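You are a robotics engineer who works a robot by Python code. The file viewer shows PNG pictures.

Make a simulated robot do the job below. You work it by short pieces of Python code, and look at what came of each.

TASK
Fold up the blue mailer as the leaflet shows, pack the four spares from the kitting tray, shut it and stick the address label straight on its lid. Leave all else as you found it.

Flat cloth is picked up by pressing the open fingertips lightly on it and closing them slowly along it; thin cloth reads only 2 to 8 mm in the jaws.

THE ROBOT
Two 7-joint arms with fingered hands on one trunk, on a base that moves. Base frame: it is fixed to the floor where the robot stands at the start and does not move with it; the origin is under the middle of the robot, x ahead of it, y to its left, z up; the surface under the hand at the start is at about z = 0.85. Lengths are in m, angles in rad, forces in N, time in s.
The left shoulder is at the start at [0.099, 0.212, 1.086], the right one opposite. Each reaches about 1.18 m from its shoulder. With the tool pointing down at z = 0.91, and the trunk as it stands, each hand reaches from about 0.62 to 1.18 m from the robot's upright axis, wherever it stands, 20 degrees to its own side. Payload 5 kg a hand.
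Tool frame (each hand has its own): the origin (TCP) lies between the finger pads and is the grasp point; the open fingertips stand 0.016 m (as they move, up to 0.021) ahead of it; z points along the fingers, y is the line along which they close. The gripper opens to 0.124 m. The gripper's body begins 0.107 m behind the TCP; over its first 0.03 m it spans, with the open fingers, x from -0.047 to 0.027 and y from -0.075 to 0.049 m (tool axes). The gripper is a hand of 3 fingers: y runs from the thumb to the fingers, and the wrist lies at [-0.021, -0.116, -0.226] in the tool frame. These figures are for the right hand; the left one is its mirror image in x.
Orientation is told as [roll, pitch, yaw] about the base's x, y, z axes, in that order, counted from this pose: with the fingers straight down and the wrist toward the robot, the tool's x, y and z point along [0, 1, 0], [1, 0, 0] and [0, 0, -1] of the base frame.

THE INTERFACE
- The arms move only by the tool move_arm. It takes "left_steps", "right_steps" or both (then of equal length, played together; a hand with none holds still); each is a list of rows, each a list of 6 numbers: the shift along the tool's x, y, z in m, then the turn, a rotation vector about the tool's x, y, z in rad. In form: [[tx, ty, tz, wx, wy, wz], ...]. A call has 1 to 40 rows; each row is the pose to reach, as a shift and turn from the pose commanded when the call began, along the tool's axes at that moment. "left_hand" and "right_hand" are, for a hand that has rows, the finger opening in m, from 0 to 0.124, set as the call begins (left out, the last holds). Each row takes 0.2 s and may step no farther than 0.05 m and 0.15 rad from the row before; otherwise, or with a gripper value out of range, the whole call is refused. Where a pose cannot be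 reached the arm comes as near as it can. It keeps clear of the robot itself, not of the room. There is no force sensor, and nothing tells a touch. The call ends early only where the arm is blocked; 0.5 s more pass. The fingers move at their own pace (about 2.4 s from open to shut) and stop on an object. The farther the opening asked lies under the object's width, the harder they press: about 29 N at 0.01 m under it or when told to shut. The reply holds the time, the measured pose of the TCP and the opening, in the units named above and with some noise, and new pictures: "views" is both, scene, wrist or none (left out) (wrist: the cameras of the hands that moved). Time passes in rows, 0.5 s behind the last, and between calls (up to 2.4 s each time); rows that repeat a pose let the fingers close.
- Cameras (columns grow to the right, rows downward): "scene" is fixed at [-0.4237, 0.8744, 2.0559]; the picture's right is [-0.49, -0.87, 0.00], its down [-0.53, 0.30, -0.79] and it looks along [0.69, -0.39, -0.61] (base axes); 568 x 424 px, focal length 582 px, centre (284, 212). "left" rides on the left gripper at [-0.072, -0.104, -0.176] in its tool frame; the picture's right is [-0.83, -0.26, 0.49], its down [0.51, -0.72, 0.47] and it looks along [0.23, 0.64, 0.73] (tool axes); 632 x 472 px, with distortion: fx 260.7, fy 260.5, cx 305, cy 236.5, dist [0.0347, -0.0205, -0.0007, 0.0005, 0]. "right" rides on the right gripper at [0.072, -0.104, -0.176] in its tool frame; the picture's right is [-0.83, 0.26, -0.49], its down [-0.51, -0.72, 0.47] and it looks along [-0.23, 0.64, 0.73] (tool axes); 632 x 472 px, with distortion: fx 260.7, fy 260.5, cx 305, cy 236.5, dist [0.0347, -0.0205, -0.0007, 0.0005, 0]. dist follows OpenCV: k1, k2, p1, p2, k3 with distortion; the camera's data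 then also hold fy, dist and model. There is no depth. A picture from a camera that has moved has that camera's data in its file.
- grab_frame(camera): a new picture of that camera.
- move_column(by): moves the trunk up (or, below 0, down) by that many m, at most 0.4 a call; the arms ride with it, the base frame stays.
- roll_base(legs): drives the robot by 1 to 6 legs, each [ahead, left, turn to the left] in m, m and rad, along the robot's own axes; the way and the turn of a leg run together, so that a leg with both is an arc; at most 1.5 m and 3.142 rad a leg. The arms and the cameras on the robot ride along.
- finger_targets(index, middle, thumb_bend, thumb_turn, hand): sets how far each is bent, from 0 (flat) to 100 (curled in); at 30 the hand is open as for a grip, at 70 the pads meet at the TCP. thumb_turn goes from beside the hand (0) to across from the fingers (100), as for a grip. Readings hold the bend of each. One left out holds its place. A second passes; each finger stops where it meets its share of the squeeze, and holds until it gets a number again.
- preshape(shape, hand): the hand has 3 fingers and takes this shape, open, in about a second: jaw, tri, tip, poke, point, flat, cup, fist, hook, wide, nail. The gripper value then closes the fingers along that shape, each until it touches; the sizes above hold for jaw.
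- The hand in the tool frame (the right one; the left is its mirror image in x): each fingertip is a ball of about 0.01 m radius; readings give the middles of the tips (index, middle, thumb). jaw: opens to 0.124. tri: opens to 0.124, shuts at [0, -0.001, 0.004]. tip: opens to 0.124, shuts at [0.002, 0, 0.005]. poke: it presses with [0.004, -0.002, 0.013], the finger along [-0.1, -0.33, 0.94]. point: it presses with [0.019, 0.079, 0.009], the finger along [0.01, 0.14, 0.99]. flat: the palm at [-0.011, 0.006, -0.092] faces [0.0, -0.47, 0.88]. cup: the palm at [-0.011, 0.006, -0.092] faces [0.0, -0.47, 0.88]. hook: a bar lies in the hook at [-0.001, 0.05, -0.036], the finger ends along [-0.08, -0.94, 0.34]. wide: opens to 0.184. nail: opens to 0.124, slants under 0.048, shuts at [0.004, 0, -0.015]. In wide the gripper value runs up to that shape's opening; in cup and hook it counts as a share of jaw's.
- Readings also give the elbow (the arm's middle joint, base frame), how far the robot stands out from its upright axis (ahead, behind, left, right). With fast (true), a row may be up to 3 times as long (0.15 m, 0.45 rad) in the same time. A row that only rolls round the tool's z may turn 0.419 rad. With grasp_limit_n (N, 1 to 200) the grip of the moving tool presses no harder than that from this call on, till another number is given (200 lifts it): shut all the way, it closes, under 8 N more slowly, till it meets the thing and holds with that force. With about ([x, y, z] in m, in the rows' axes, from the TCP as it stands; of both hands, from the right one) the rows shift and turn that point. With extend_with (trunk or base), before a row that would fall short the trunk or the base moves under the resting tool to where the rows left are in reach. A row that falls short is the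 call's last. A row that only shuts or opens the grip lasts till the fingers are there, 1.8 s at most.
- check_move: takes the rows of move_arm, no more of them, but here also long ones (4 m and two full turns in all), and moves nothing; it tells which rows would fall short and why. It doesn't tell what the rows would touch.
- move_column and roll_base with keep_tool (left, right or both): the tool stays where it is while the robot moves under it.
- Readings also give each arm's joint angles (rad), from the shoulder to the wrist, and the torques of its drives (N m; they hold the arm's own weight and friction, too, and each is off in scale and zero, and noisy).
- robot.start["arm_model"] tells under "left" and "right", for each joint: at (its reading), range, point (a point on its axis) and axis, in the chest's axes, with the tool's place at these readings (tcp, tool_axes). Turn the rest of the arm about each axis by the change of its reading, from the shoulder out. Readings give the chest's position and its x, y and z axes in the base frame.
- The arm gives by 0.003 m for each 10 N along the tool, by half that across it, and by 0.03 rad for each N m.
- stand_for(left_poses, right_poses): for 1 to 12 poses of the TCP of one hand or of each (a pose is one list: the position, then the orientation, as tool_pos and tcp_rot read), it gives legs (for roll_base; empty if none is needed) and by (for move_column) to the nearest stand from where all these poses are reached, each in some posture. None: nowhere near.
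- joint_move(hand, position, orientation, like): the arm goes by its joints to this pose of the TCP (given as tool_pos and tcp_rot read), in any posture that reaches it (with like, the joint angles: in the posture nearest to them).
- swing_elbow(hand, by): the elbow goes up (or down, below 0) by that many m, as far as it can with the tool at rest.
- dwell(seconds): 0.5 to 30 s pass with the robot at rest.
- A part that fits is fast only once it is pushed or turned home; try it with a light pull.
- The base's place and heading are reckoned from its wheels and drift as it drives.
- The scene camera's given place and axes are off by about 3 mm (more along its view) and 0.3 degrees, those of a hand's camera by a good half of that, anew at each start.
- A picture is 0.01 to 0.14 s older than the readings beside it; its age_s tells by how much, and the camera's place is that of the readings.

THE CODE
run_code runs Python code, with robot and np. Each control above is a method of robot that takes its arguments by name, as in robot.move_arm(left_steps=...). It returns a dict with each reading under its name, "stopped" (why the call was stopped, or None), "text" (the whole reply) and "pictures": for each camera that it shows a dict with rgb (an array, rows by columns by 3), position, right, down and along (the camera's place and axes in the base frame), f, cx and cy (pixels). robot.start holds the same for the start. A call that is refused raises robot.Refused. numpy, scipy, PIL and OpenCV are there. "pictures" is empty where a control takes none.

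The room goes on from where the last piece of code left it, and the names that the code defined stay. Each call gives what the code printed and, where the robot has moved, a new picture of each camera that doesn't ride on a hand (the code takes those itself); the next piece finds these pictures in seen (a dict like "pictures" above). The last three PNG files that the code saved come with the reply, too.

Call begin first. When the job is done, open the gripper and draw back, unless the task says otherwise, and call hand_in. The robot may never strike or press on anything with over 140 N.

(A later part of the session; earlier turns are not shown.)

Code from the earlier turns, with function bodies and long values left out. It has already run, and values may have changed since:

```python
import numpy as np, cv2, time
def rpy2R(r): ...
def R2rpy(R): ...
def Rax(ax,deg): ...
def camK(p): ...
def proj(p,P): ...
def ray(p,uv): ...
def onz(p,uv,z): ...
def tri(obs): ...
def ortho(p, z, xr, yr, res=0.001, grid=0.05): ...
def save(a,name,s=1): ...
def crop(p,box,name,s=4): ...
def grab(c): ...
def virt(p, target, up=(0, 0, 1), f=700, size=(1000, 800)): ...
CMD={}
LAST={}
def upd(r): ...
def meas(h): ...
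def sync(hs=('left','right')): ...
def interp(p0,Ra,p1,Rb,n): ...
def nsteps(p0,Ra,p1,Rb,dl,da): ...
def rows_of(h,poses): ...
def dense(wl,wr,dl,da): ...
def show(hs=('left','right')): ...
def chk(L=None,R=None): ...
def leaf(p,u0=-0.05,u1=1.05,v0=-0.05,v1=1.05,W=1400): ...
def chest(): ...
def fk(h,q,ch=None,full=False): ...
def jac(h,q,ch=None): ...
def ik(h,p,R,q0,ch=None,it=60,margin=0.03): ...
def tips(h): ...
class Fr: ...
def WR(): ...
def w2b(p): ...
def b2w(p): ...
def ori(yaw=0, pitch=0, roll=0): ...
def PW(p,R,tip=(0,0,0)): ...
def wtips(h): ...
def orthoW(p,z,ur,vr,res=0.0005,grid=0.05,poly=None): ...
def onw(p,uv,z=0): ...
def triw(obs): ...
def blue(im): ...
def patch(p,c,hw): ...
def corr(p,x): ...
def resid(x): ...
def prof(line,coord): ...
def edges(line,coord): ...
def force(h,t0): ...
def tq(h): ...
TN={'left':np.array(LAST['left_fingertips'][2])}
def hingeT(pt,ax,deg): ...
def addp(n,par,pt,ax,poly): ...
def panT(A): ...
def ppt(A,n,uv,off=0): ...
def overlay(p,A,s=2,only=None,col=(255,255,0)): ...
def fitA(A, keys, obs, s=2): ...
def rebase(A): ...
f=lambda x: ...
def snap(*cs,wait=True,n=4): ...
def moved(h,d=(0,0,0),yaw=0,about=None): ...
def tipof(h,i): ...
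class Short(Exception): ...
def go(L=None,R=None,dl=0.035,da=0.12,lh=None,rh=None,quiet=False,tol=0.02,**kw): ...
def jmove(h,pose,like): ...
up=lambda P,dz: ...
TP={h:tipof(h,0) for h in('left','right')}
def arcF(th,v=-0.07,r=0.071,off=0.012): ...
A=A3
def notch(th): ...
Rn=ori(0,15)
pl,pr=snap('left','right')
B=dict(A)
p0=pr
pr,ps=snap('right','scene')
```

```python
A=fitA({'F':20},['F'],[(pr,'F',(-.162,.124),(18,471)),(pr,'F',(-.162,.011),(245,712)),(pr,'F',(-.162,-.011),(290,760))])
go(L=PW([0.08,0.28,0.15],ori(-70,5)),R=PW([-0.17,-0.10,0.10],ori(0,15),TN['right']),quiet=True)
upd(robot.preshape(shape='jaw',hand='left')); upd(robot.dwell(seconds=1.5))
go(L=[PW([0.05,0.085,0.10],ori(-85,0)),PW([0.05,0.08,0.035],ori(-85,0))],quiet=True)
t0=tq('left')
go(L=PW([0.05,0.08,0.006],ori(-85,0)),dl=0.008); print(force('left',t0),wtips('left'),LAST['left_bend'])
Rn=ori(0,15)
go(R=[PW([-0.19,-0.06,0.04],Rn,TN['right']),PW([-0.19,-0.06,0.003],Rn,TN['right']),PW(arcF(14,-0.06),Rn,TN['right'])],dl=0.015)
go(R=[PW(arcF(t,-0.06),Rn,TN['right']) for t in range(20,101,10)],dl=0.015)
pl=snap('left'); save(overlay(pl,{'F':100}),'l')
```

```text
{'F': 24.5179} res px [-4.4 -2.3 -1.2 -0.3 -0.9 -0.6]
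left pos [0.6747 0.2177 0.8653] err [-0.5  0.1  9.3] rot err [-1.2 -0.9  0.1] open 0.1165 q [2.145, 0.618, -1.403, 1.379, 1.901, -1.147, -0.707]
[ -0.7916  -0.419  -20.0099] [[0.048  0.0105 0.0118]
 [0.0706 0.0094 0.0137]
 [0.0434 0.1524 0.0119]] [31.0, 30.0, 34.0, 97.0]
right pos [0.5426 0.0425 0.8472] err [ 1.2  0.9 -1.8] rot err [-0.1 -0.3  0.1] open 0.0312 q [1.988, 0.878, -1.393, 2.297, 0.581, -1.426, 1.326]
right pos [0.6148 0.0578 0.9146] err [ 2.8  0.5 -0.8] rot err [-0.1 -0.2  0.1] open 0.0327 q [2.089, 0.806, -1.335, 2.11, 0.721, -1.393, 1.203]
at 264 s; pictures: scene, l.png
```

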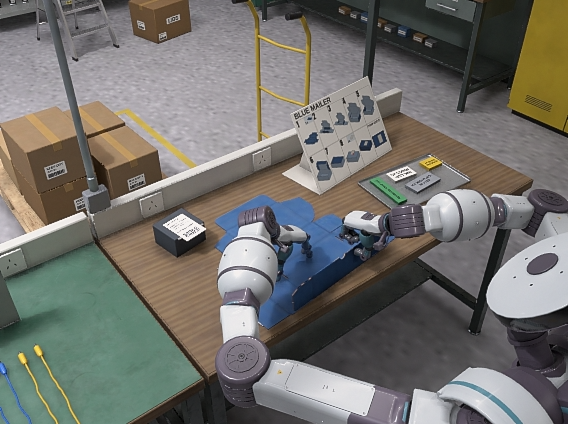

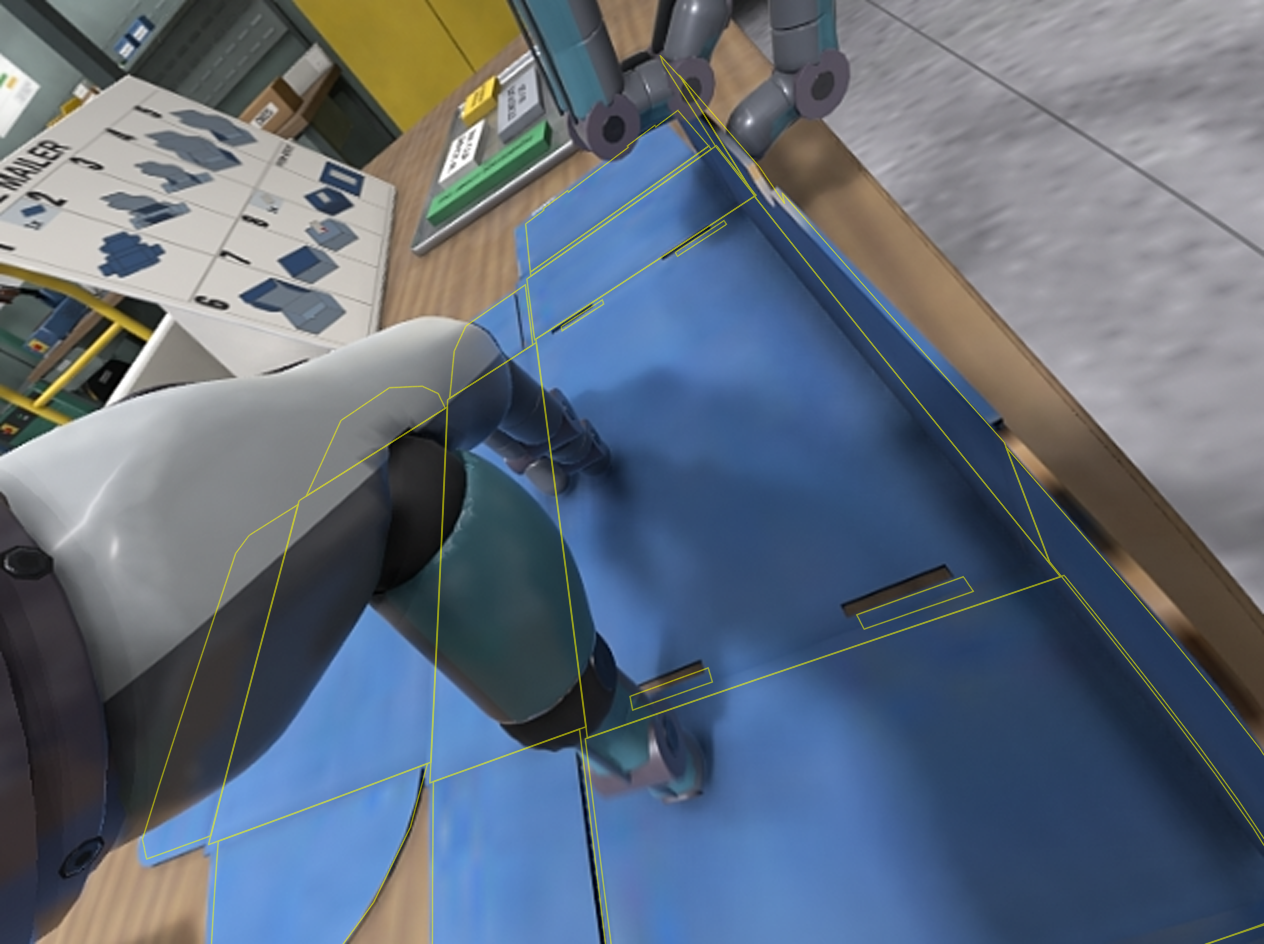

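```python
def release(th,v=-0.06):
    go(R=[PW(arcF(t,v,off=0.016),Rn,TN['right']) for t in np.arange(th,th-55,-11)],dl=0.02,quiet=True)
def push(th0,th,v=-0.06):
    go(R=[PW(arcF(t,v),Rn,TN['right']) for t in np.linspace(th0,th,6)],dl=0.015,quiet=True)
p0=pl
release(100); p1=snap('left'); upd(robot.dwell(seconds=15)); p2=snap('left')
push(55,100); upd(robot.dwell(seconds=25)); release(100); p3=snap('left')
A=fitA({'F':97},['du','dv','yaw','F'],[(p0,'base',(-.0435,.1215),(896,591)),(p0,'base',(-.0435,-.1215),(690,243)),(p0,'base',(.0435,-.1215),(574,318)),(p0,'F',(-.162,.124),(1000,425)),(p0,'base',(.164,.116),(424,768))])
rebase(A)
save(overlay(p1,{'F':60}),'a');save(overlay(p2,{'F':60}),'b');save(overlay(p3,{'F':60}),'c')
```

```text
{'du': 0.0045, 'dv': -0.0026, 'yaw': 1.0644, 'F': 97.4154} res px [ 1.6  2.4 -0.7 -0.5 -0.6  0.5 -0.6 -1.2 -0.5 -1.2]
W [0.6488 0.127  0.85  ] 13.653599999999997
at 316 s; pictures: scene, a.png, b.png, c.png
```

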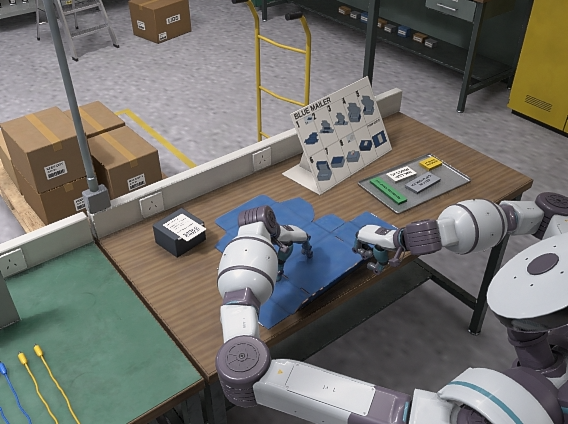

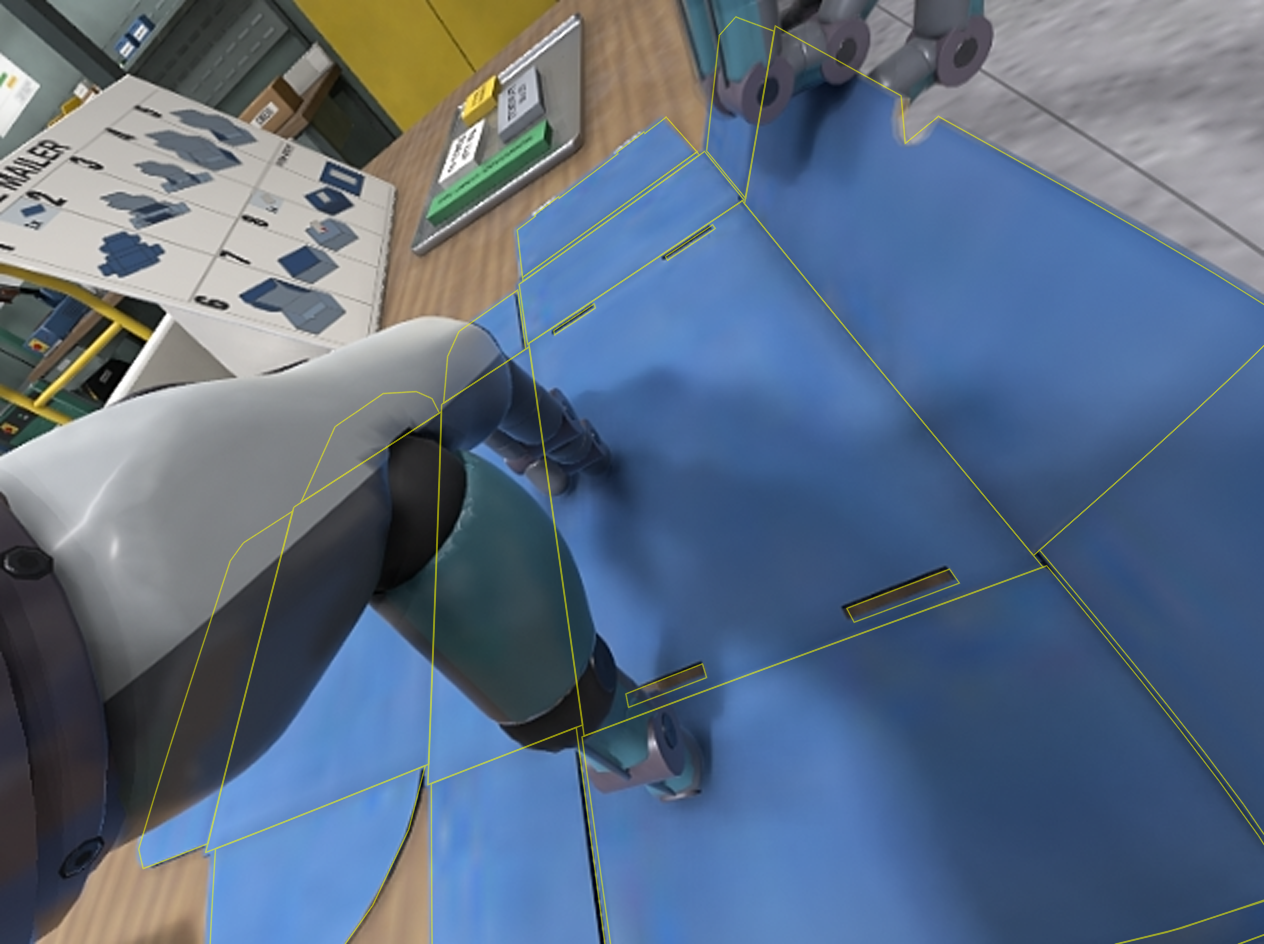

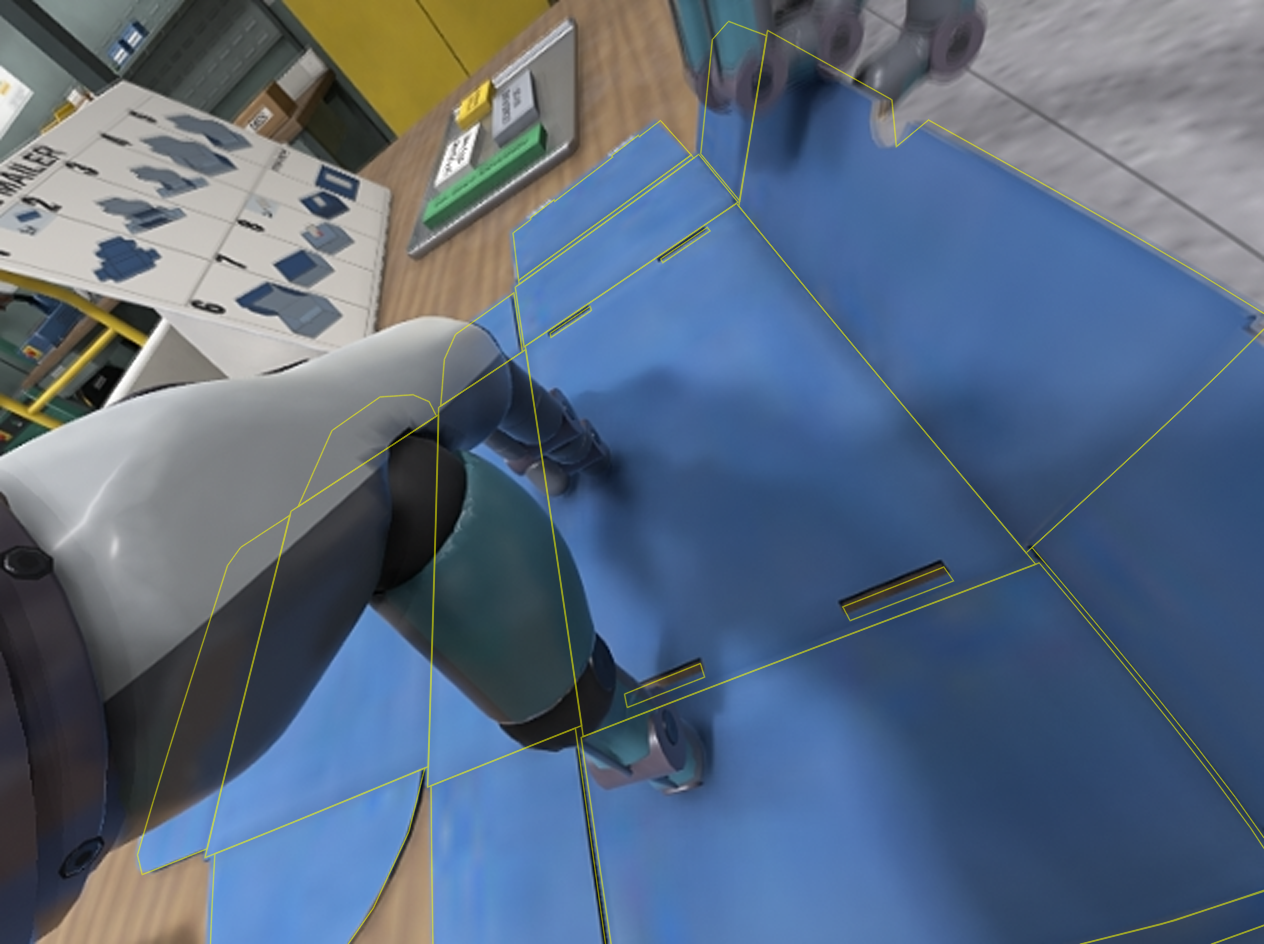

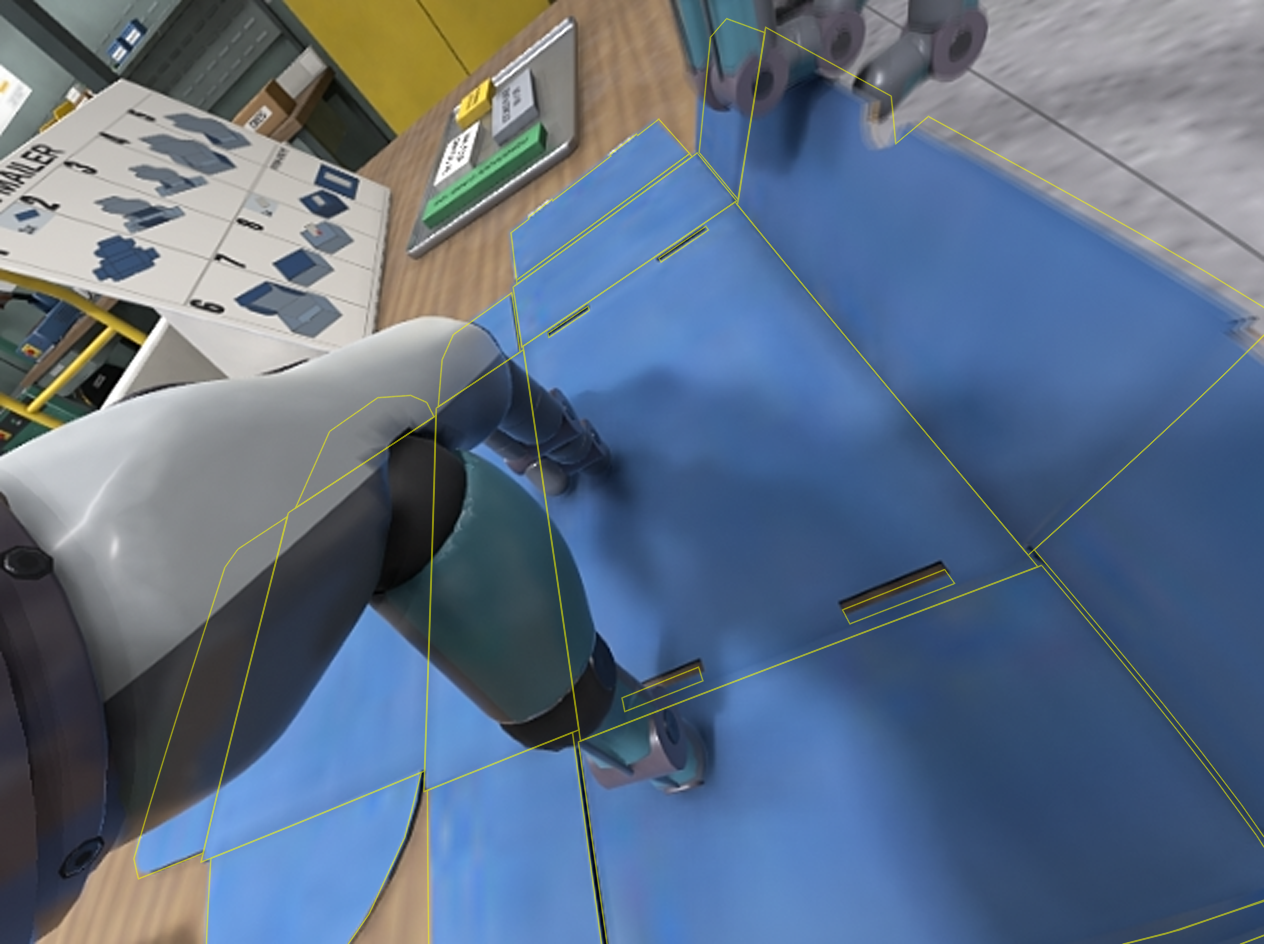

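```python
fr=[]
for i in range(6):
    q=robot.grab_frame(camera='left'); fr.append(q['pictures']['left']['rgb'][0:200,330:632]); print(q['pictures']['left']['age_s'],q['pictures']['left']['position'])
    if i%2: upd(robot.dwell(seconds=0.7)); print(LAST['t'],b2w(meas('right')[0]),b2w(meas('left')[0]),LAST['chest position'])
save(np.vstack([np.hstack(fr[:3]),np.hstack(fr[3:])]),'seq',1.5)
```

```text
0.035 [0.5739 0.2963 1.0389]
0.021 [0.5738 0.2963 1.039 ]
319.0 [-0.1042 -0.0575  0.0436] [0.0484 0.082  0.0169] [-0.0829, 0.057, 1.0784]
0.037 [0.5747 0.2976 1.0407]
0.037 [0.5744 0.2976 1.0407]
320.2 [-0.1038 -0.0569  0.045 ] [0.0481 0.0816 0.0169] [-0.0831, 0.0569, 1.0784]
0.03 [0.5746 0.2974 1.0406]
0.019 [0.5745 0.2975 1.0406]
321.4 [-0.1033 -0.0551  0.044 ] [0.0485 0.0818 0.0168] [-0.0828, 0.057, 1.0784]
at 322 s; pictures: scene, seq.png
```

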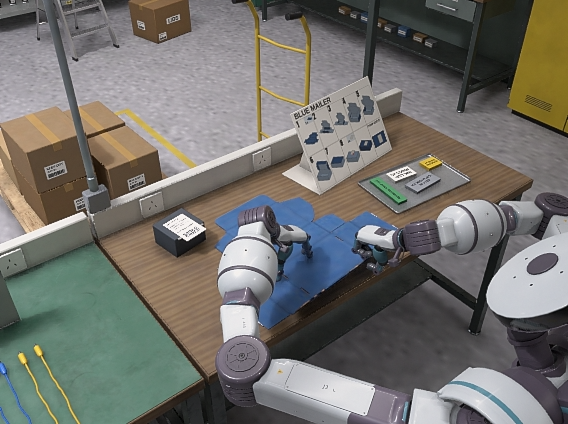

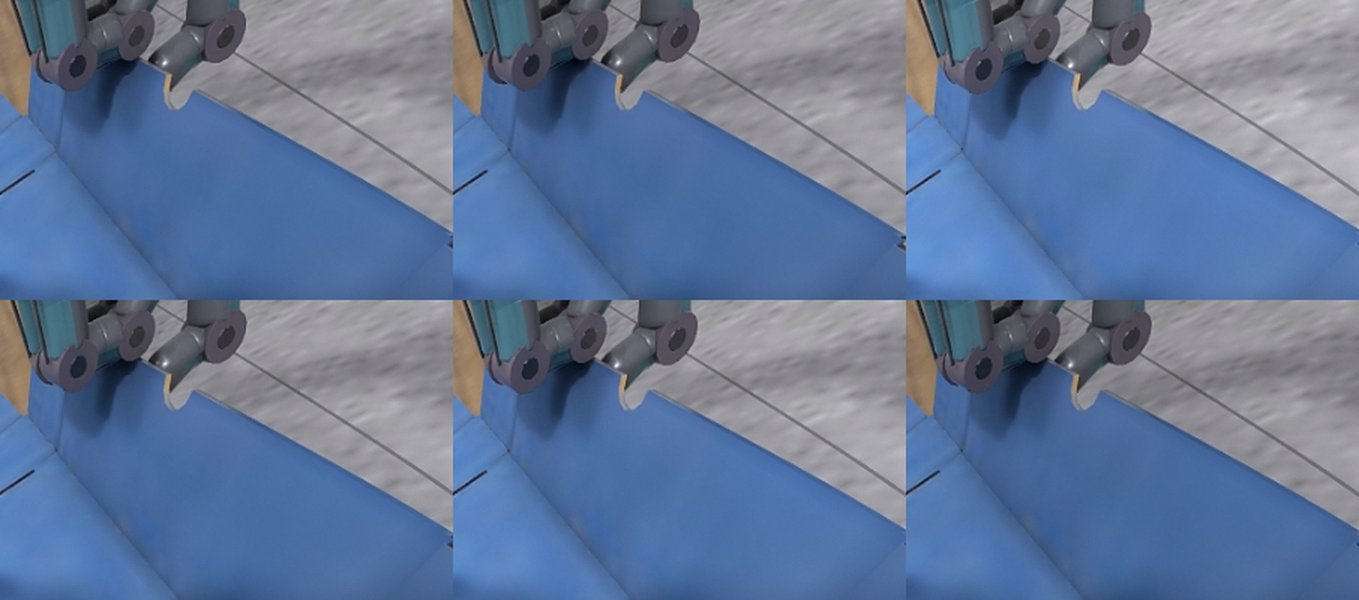

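```python
print(wtips('right'))
go(R=PW([-0.185,-0.06,0.06],Rn,TN['right']),quiet=True)
fr=[]
for i in range(3):
    upd(robot.dwell(seconds=1.3)); q=snap('left',wait=False,n=1); fr.append(overlay(q,{'F':55})[0:500,600:])
save(np.hstack(fr),'seq',0.8)
```

```text
[[-0.1325 -0.0464  0.0985]
 [-0.1354 -0.0652  0.0995]
 [-0.1369 -0.0514  0.052 ]]
at 330 s; pictures: scene, seq.png
```

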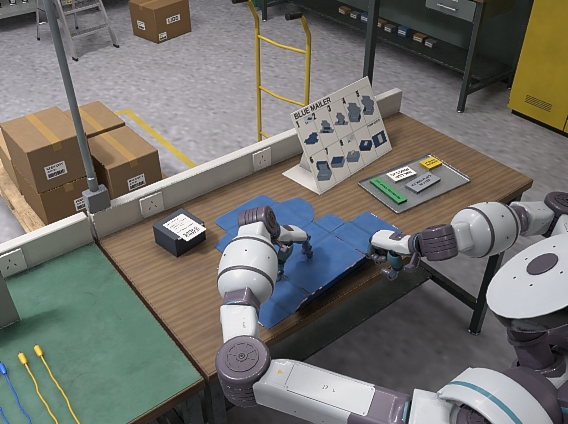

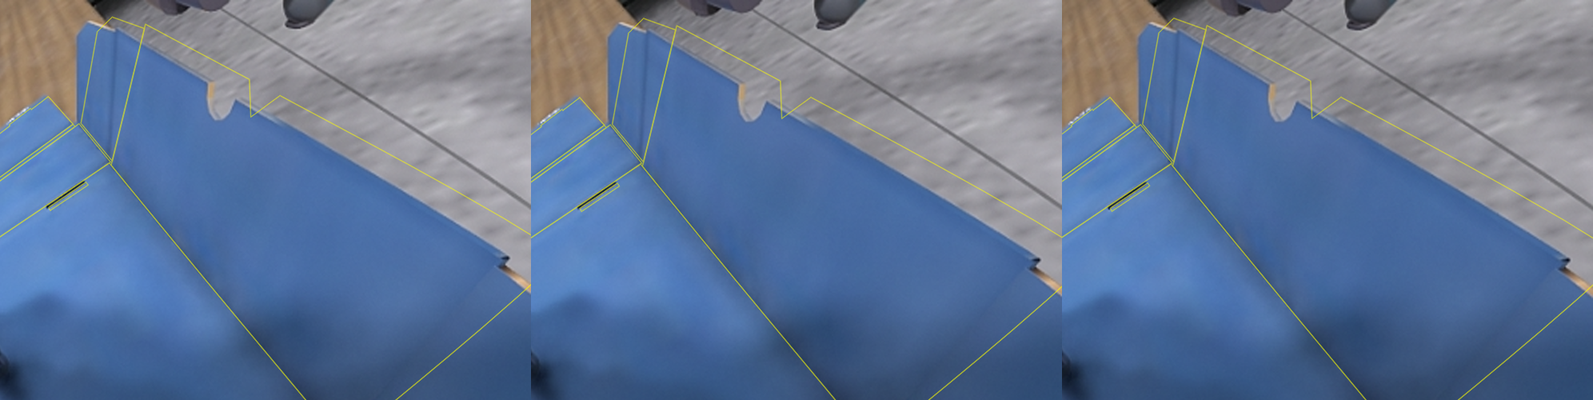

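```python
def foldF(th,start=70,v=-0.06):
    go(R=[PW(arcF(start,v,off=0.02)+[-0.02,0,0.0],Rn,TN['right'])]+[PW(arcF(t,v),Rn,TN['right']) for t in np.linspace(start,th,7)],dl=0.015,quiet=True)
    p=snap('left')
    go(R=[PW(arcF(t,v,off=0.014),Rn,TN['right']) for t in np.linspace(th,th-30,4)]+[PW([-0.12,v,0.09],Rn,TN['right']),PW([-0.17,v,0.10],Rn,TN['right'])],dl=0.015,quiet=True)
    return p,snap('left')
p0,p1=foldF(120)
save(overlay(p0,{'F':120}),'a');save(overlay(p1,{'F':88}),'b')
```

```text
at 340 s; pictures: scene, a.png, b.png
```

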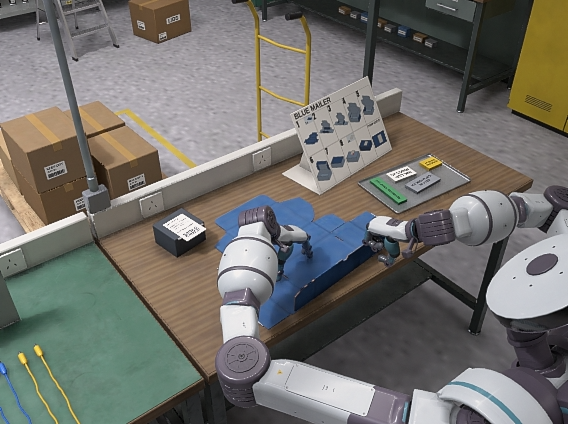

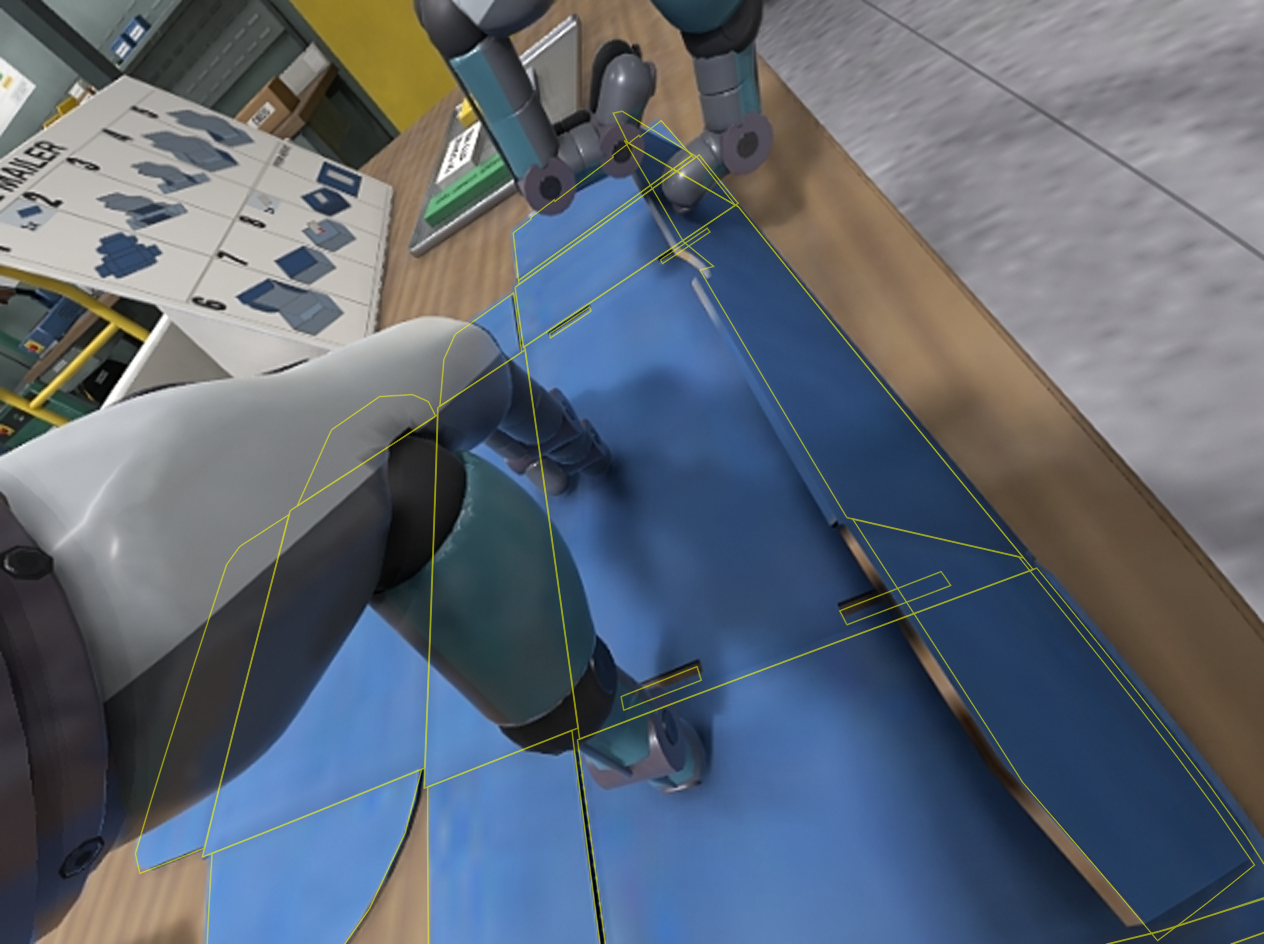

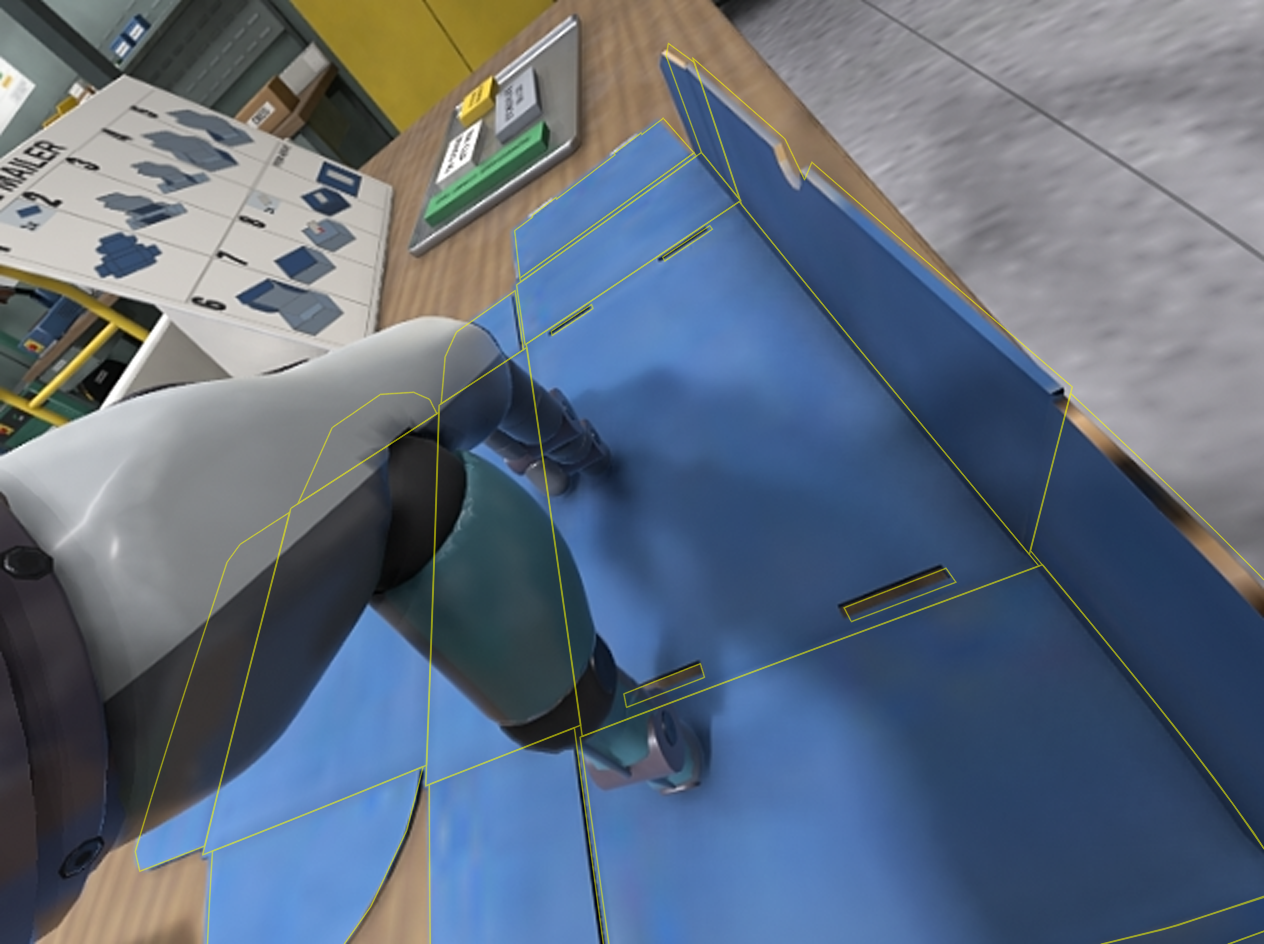

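```python
A['F']=89
go(L=[moved('left',(0,0,0.03)),PW([0.05,0.12,0.13],ori(-80,0)),PW([0.10,0.32,0.14],ori(-70,5))],R=[CMD['right'],moved('right',(0,0,0.04)),PW([-0.081,0,0.14],ori(0,12))],quiet=True)
upd(robot.preshape(shape='jaw',hand='right'))
upd(robot.finger_targets(index=3,middle=3,hand='left'))
upd(robot.finger_targets(thumb_turn=100,thumb_bend=100,hand='left')); upd(robot.dwell(seconds=1.5))
print(LAST['left_bend'],LAST['left_fingertips']); TP['left']=tipof('left',0)
go(R=PW([-0.081,0.002,0.12],ori(0,12)),rh=0.05)
chk(R=[PW([-0.081,0.002,0.055],ori(0,12)),PW([-0.03,0.002,0.22],ori(0,-14))])
go(R=PW([-0.081,0.002,0.055],ori(0,12)),dl=0.02)
go(R=CMD['right'],rh=0.0,grasp_limit_n=15); upd(robot.dwell(seconds=0.5)); print(LAST['right_opening'],wtips('right'))
pl,pr=snap('left','right'); save(overlay(pl,A),'l');save(overlay(pr,A),'r')
```

```text
[3.0, 3.0, 100.0, 59.0] [[-0.0152, 0.1151, -0.0262], [0.0148, 0.126, -0.0188], [-0.0232, 0.0374, -0.0314]]
right pos [0.5724 0.112  0.969 ] err [ 2.8  2.2 -1. ] rot err [-0.2 -0.3  0.1] open 0.0798 q [2.187, 0.688, -1.302, 2.121, 0.853, -1.543, 1.241]
every row is in reach
right fingertips at the last pose, as now bent (base frame): [[0.659, 0.141, 1.054], [0.668, 0.12, 1.053], [0.579, 0.114, 1.077]]
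right pos [0.5733 0.1124 0.9028] err [ 3.7  2.6 -2.2] rot err [-0.1 -0.2  0.1] open 0.0505 q [2.105, 0.698, -1.356, 2.142, 0.744, -1.496, 1.278]
right pos [0.5733 0.1124 0.9027] err [ 3.7  2.6 -2.3] rot err [-0.1 -0.3 -0.1] open 0.0009 q [2.105, 0.698, -1.356, 2.142, 0.744, -1.496, 1.279]
0.0004 [[-0.0718  0.0113  0.0484]
 [-0.0699 -0.0115  0.0502]
 [-0.0894  0.004   0.0463]]
at 358 s; pictures: scene, l.png, r.png
```

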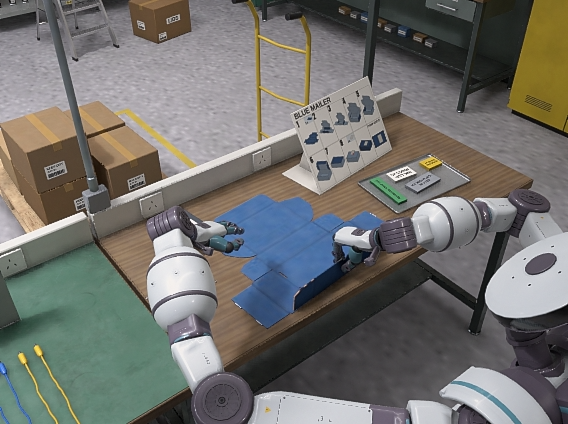

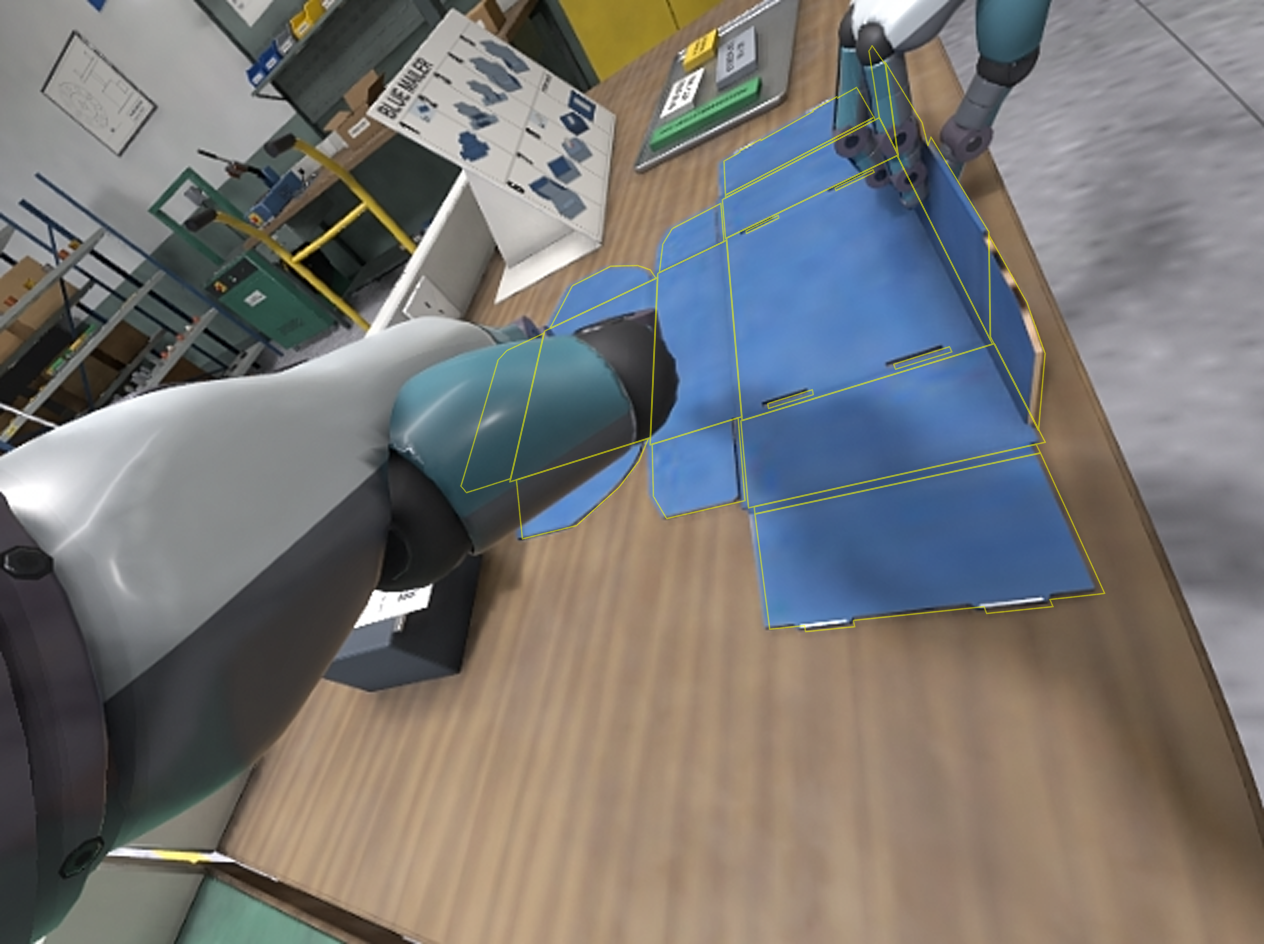

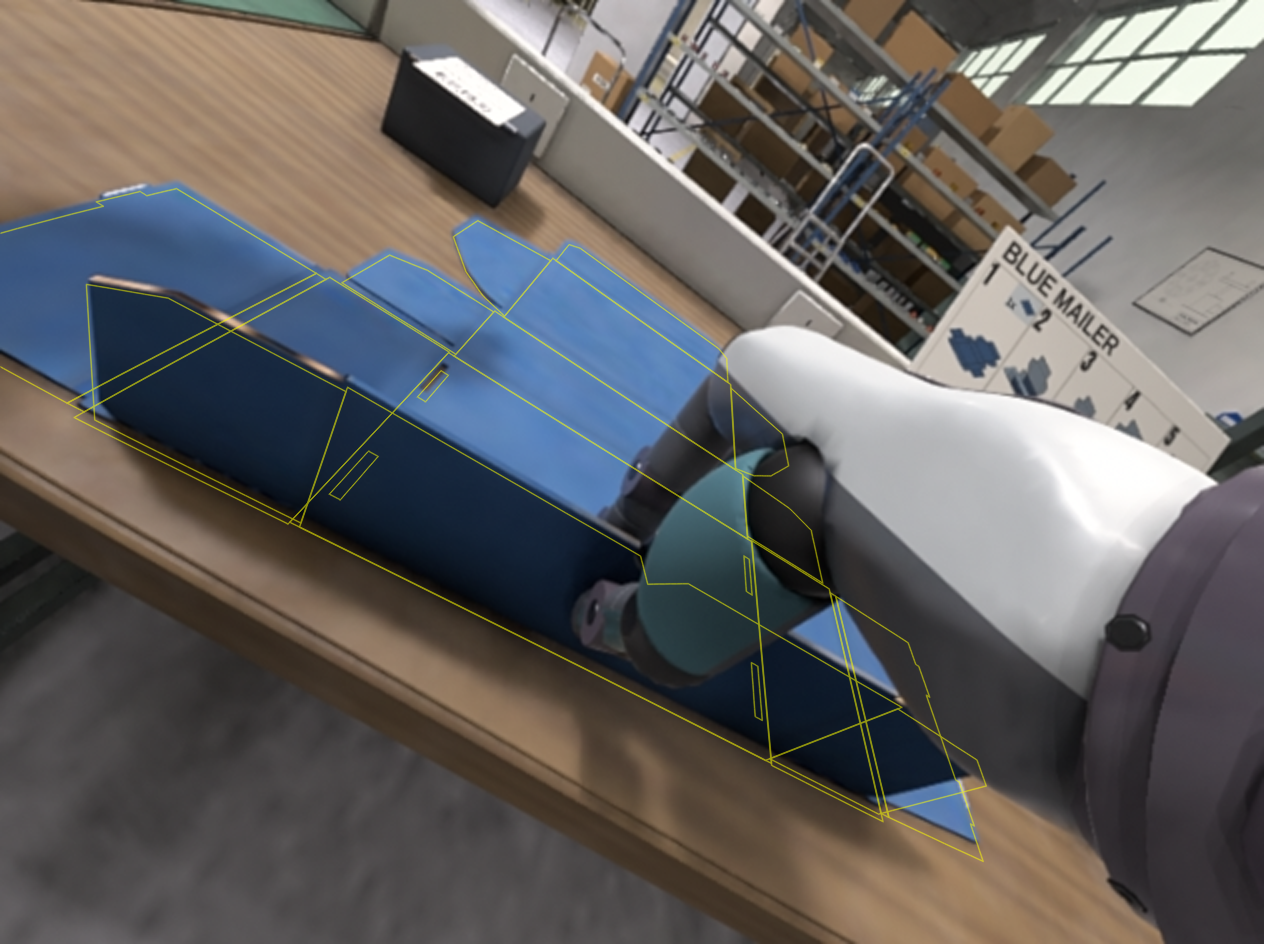

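```python
go(L=PW([0.10,0.40,0.14],ori(-70,5)),quiet=True)
upd(robot.preshape(shape='jaw',hand='left')); upd(robot.preshape(shape='poke',hand='left')); upd(robot.dwell(seconds=1))
print(LAST['left_bend'],LAST['left_fingertips'])
upd(robot.finger_targets(index=3,hand='left')); upd(robot.dwell(seconds=2.5))
print(LAST['left_bend'],LAST['left_fingertips']); TP['left']=tipof('left',0)
go(L=PW([0.20,0.26,0.11],ori(-70,30,-10),TP['left'])); print(wtips('left'))
def liftpose(t):
    return PW([-0.081+0.045*t*t+0.01*t,0.002,0.055+0.165*t],ori(0,12-26*t))
go(R=[liftpose(t) for t in np.linspace(0.1,1,10)],dl=0.018)
pr,ps=snap('right','scene')
B=dict(A); B.update(tilt=27,du=-0.055+0.081*np.cos(np.radians(27)),dz=0.167-0.081*np.sin(np.radians(27)),B=5,lid=5,tuck=2)
save(overlay(pr,B),'r');save(overlay(ps,B,3)[400:1100,450:1400],'s')
```

```text
[71.0, 93.0, 100.0, 100.0] [[-0.0043, 0.0026, 0.0035], [0.013, -0.0035, -0.0561], [-0.0091, -0.0037, -0.0496]]
[32.0, 93.0, 100.0, 100.0] [[-0.0107, 0.0674, 0.005], [0.013, -0.0035, -0.0561], [-0.0094, -0.0036, -0.0496]]
left pos [0.7514 0.4807 0.9283] err [-1.1  0.1 -0.9] rot err [ 0.2 -0.  -0.1] open 0.1063 q [2.04, 0.75, -1.148, 0.852, 2.361, -1.223, -1.075]
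[[0.2112 0.2367 0.1588]
 [0.1923 0.3557 0.1223]
 [0.1717 0.3449 0.1205]]
right pos [0.6252 0.126  1.0695] err [ 2.2  3.2 -0.5] rot err [ 0.  -0.1  0.2] open 0.0007 q [2.367, 0.475, -1.223, 1.56, 1.356, -1.751, 0.92]
at 372 s; pictures: scene, r.png, s.png
```

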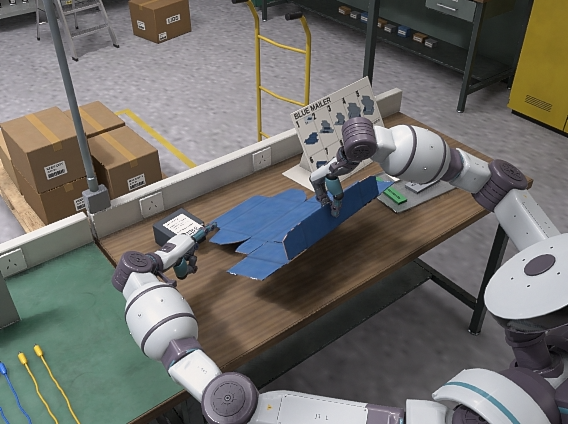

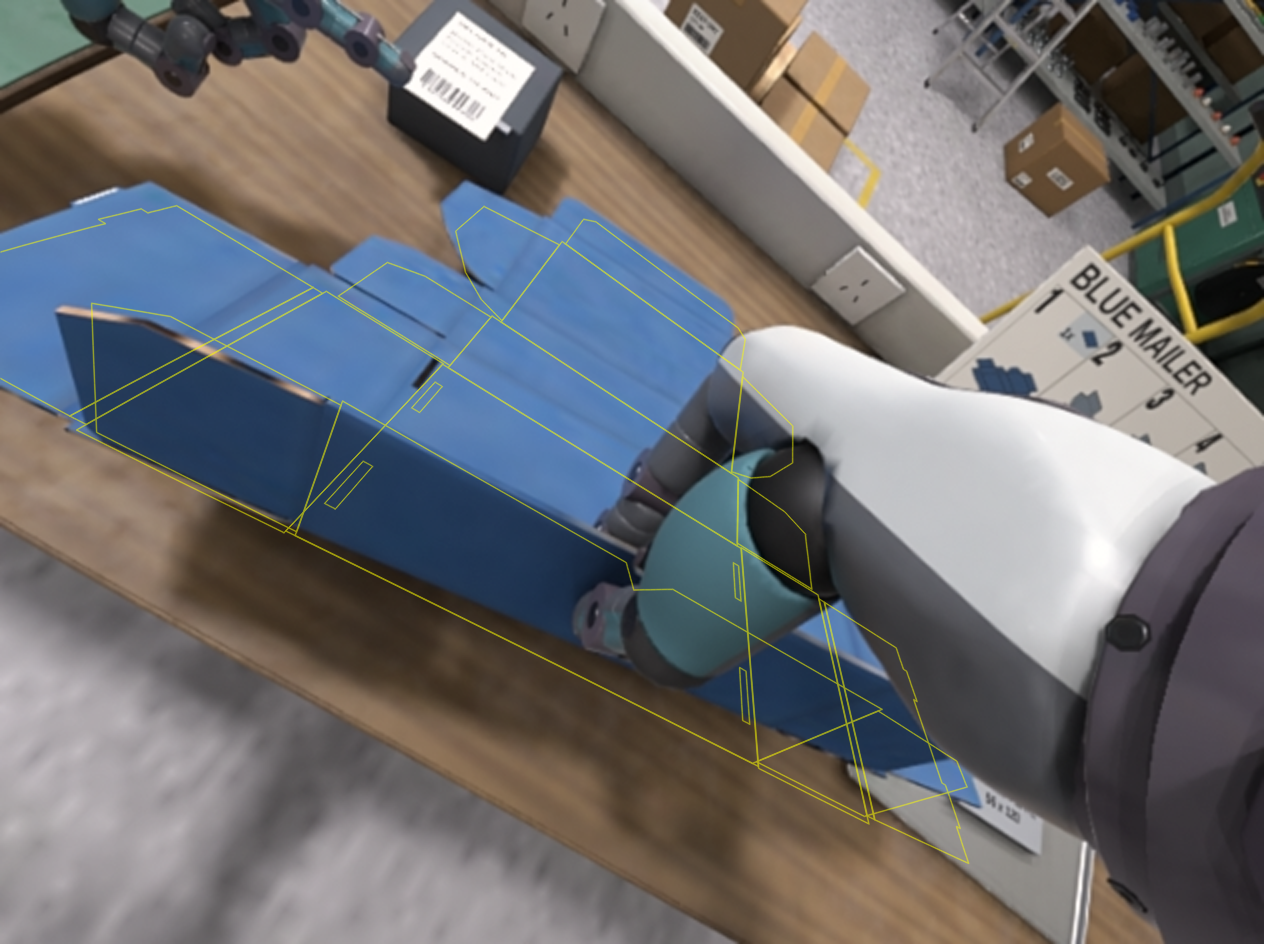

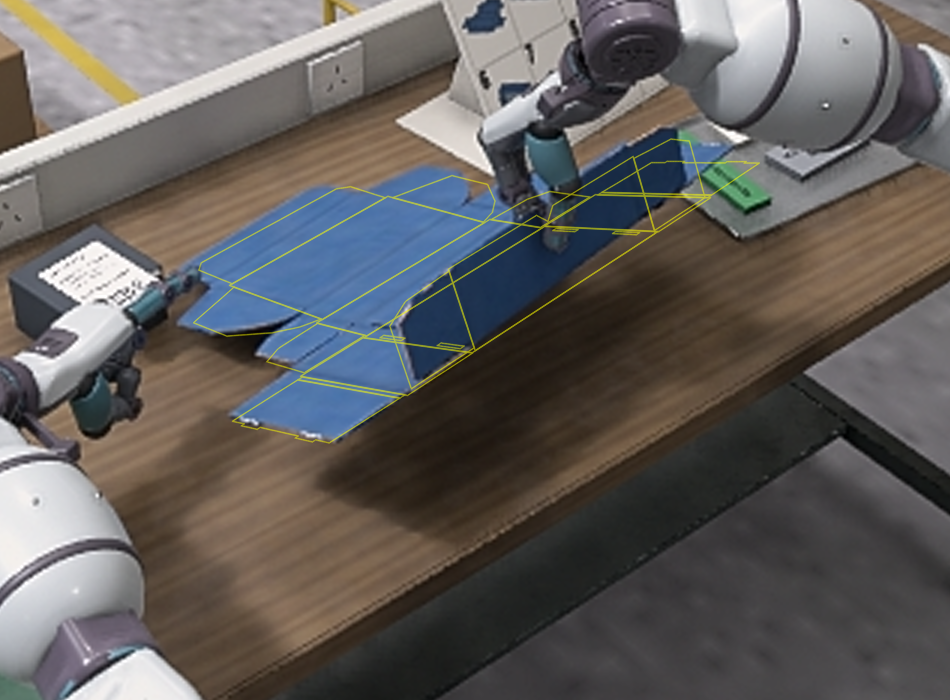

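```python
def sc(x,y,ox=450,oy=400): return ((x+ox+.5)/3*2-.5,(y+oy+.5)/3*2-.5)
B=fitA(B,['du','dv','dz','yaw','tilt','B','lid'],[(pr,'lid',(.289,.188),(465,183)),(pr,'lid',(.23,.188),(443,203)),(pr,'B',(.145,.2015),(375,237)),(pr,'B',(.084,.2015),(332,268)),(pr,'base',(.0435,.1215),(426,373)),(pr,'F',(-.162,.124),(325,402)),(ps,'lid',(.289,.188),sc(178,322)),(ps,'lid',(.289,-.188),sc(420,166)),(ps,'B',(.084,.2015),sc(283,362)),(ps,'F',(-.162,.124),sc(448,266))])
for n,uv in [('base',(-.081,0)),('base',(.081,.124)),('B',(.162,.124)),('lid',(.23,.188)),('lid',(.289,.188)),('lid',(.32,.11)),('tuck',(.395,.1)),('base',(.076,.294))]: print(n,uv,ppt(B,n,uv))
upd(robot.dwell(seconds=0.5)); print(LAST['left_bend'],LAST['left_fingertips'],wtips('left'))
```

```text
{'du': 0.0313, 'dv': 0.0055, 'dz': 0.1358, 'yaw': 3.0787, 'tilt': 21.1517, 'B': -2.6466, 'lid': 5.4428} res px [ 1.6 -0.6 -0.6  1.3  0.2 -0.7 -1.8 -0.5 -0.2 -1.   0.9  0.1 -1.3  0.2  1.2  0.4  2.7  0.4  0.1  1.5]
base (-0.081, 0) [-0.0438  0.0015  0.166 ]
base (0.081, 0.124) [0.1004 0.1334 0.1075]
B (0.162, 0.124) [0.1744 0.1374 0.0748]
lid (0.23, 0.188) [0.2354 0.2048 0.0534]
lid (0.289, 0.188) [0.2914 0.2078 0.0348]
lid (0.32, 0.11) [0.3249 0.1315 0.0251]
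tuck (0.395, 0.1) [0.3973 0.1253 0.0039]
base (0.076, 0.294) [0.0866 0.3029 0.1093]
[3.0, 93.0, 100.0, 100.0] [[-0.0164, 0.1159, -0.0258], [0.013, -0.0035, -0.0561], [-0.0094, -0.0036, -0.0496]] [[0.2118 0.236  0.1607]
 [0.1933 0.3554 0.123 ]
 [0.1727 0.3446 0.1212]]
at 372 s; pictures: scene
```

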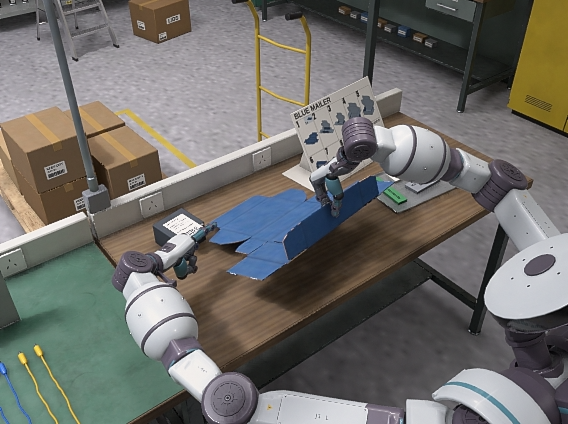

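```python
TP['left']=tipof('left',0)
go(L=PW([0.17,0.27,0.095],ori(-75,24,-10),TP['left'])); print(wtips('left'))
tg=PW([-0.04+0.033,0.002,0.293+0.043],ori(-3,-24))
chk(R=tg)
go(R=tg,dl=0.018)
pr,ps=snap('right','scene')
t=np.radians(38); B.update(tilt=38,du=-0.04+0.081*np.cos(t),dz=0.293-0.081*np.sin(t),B=0,lid=3,yaw=0)
save(overlay(pr,B),'r');save(overlay(ps,B,3)[300:1000,450:1400],'s')
```

```text
left pos [0.7078 0.5137 0.8705] err [-0.1 -1.4 -2. ] rot err [0.1 0.  0.2] open 0.1059 q [2.004, 0.785, -1.15, 0.843, 2.314, -1.361, -1.15]
[[0.1698 0.2687 0.0929]
 [0.1625 0.3925 0.0674]
 [0.1409 0.384  0.0653]]
every row is in reach
right fingertips at the last pose, as now bent (base frame): [[0.643, 0.137, 1.179], [0.651, 0.116, 1.18], [0.63, 0.127, 1.188]]
right pos [0.6447 0.1273 1.1844] err [ 3.2 -0.  -1.6] rot err [-0.3 -0.5  0.1] open 0.0007 q [2.583, 0.326, -1.318, 1.154, 1.571, -1.88, 0.785]
at 377 s; pictures: scene, r.png, s.png
```

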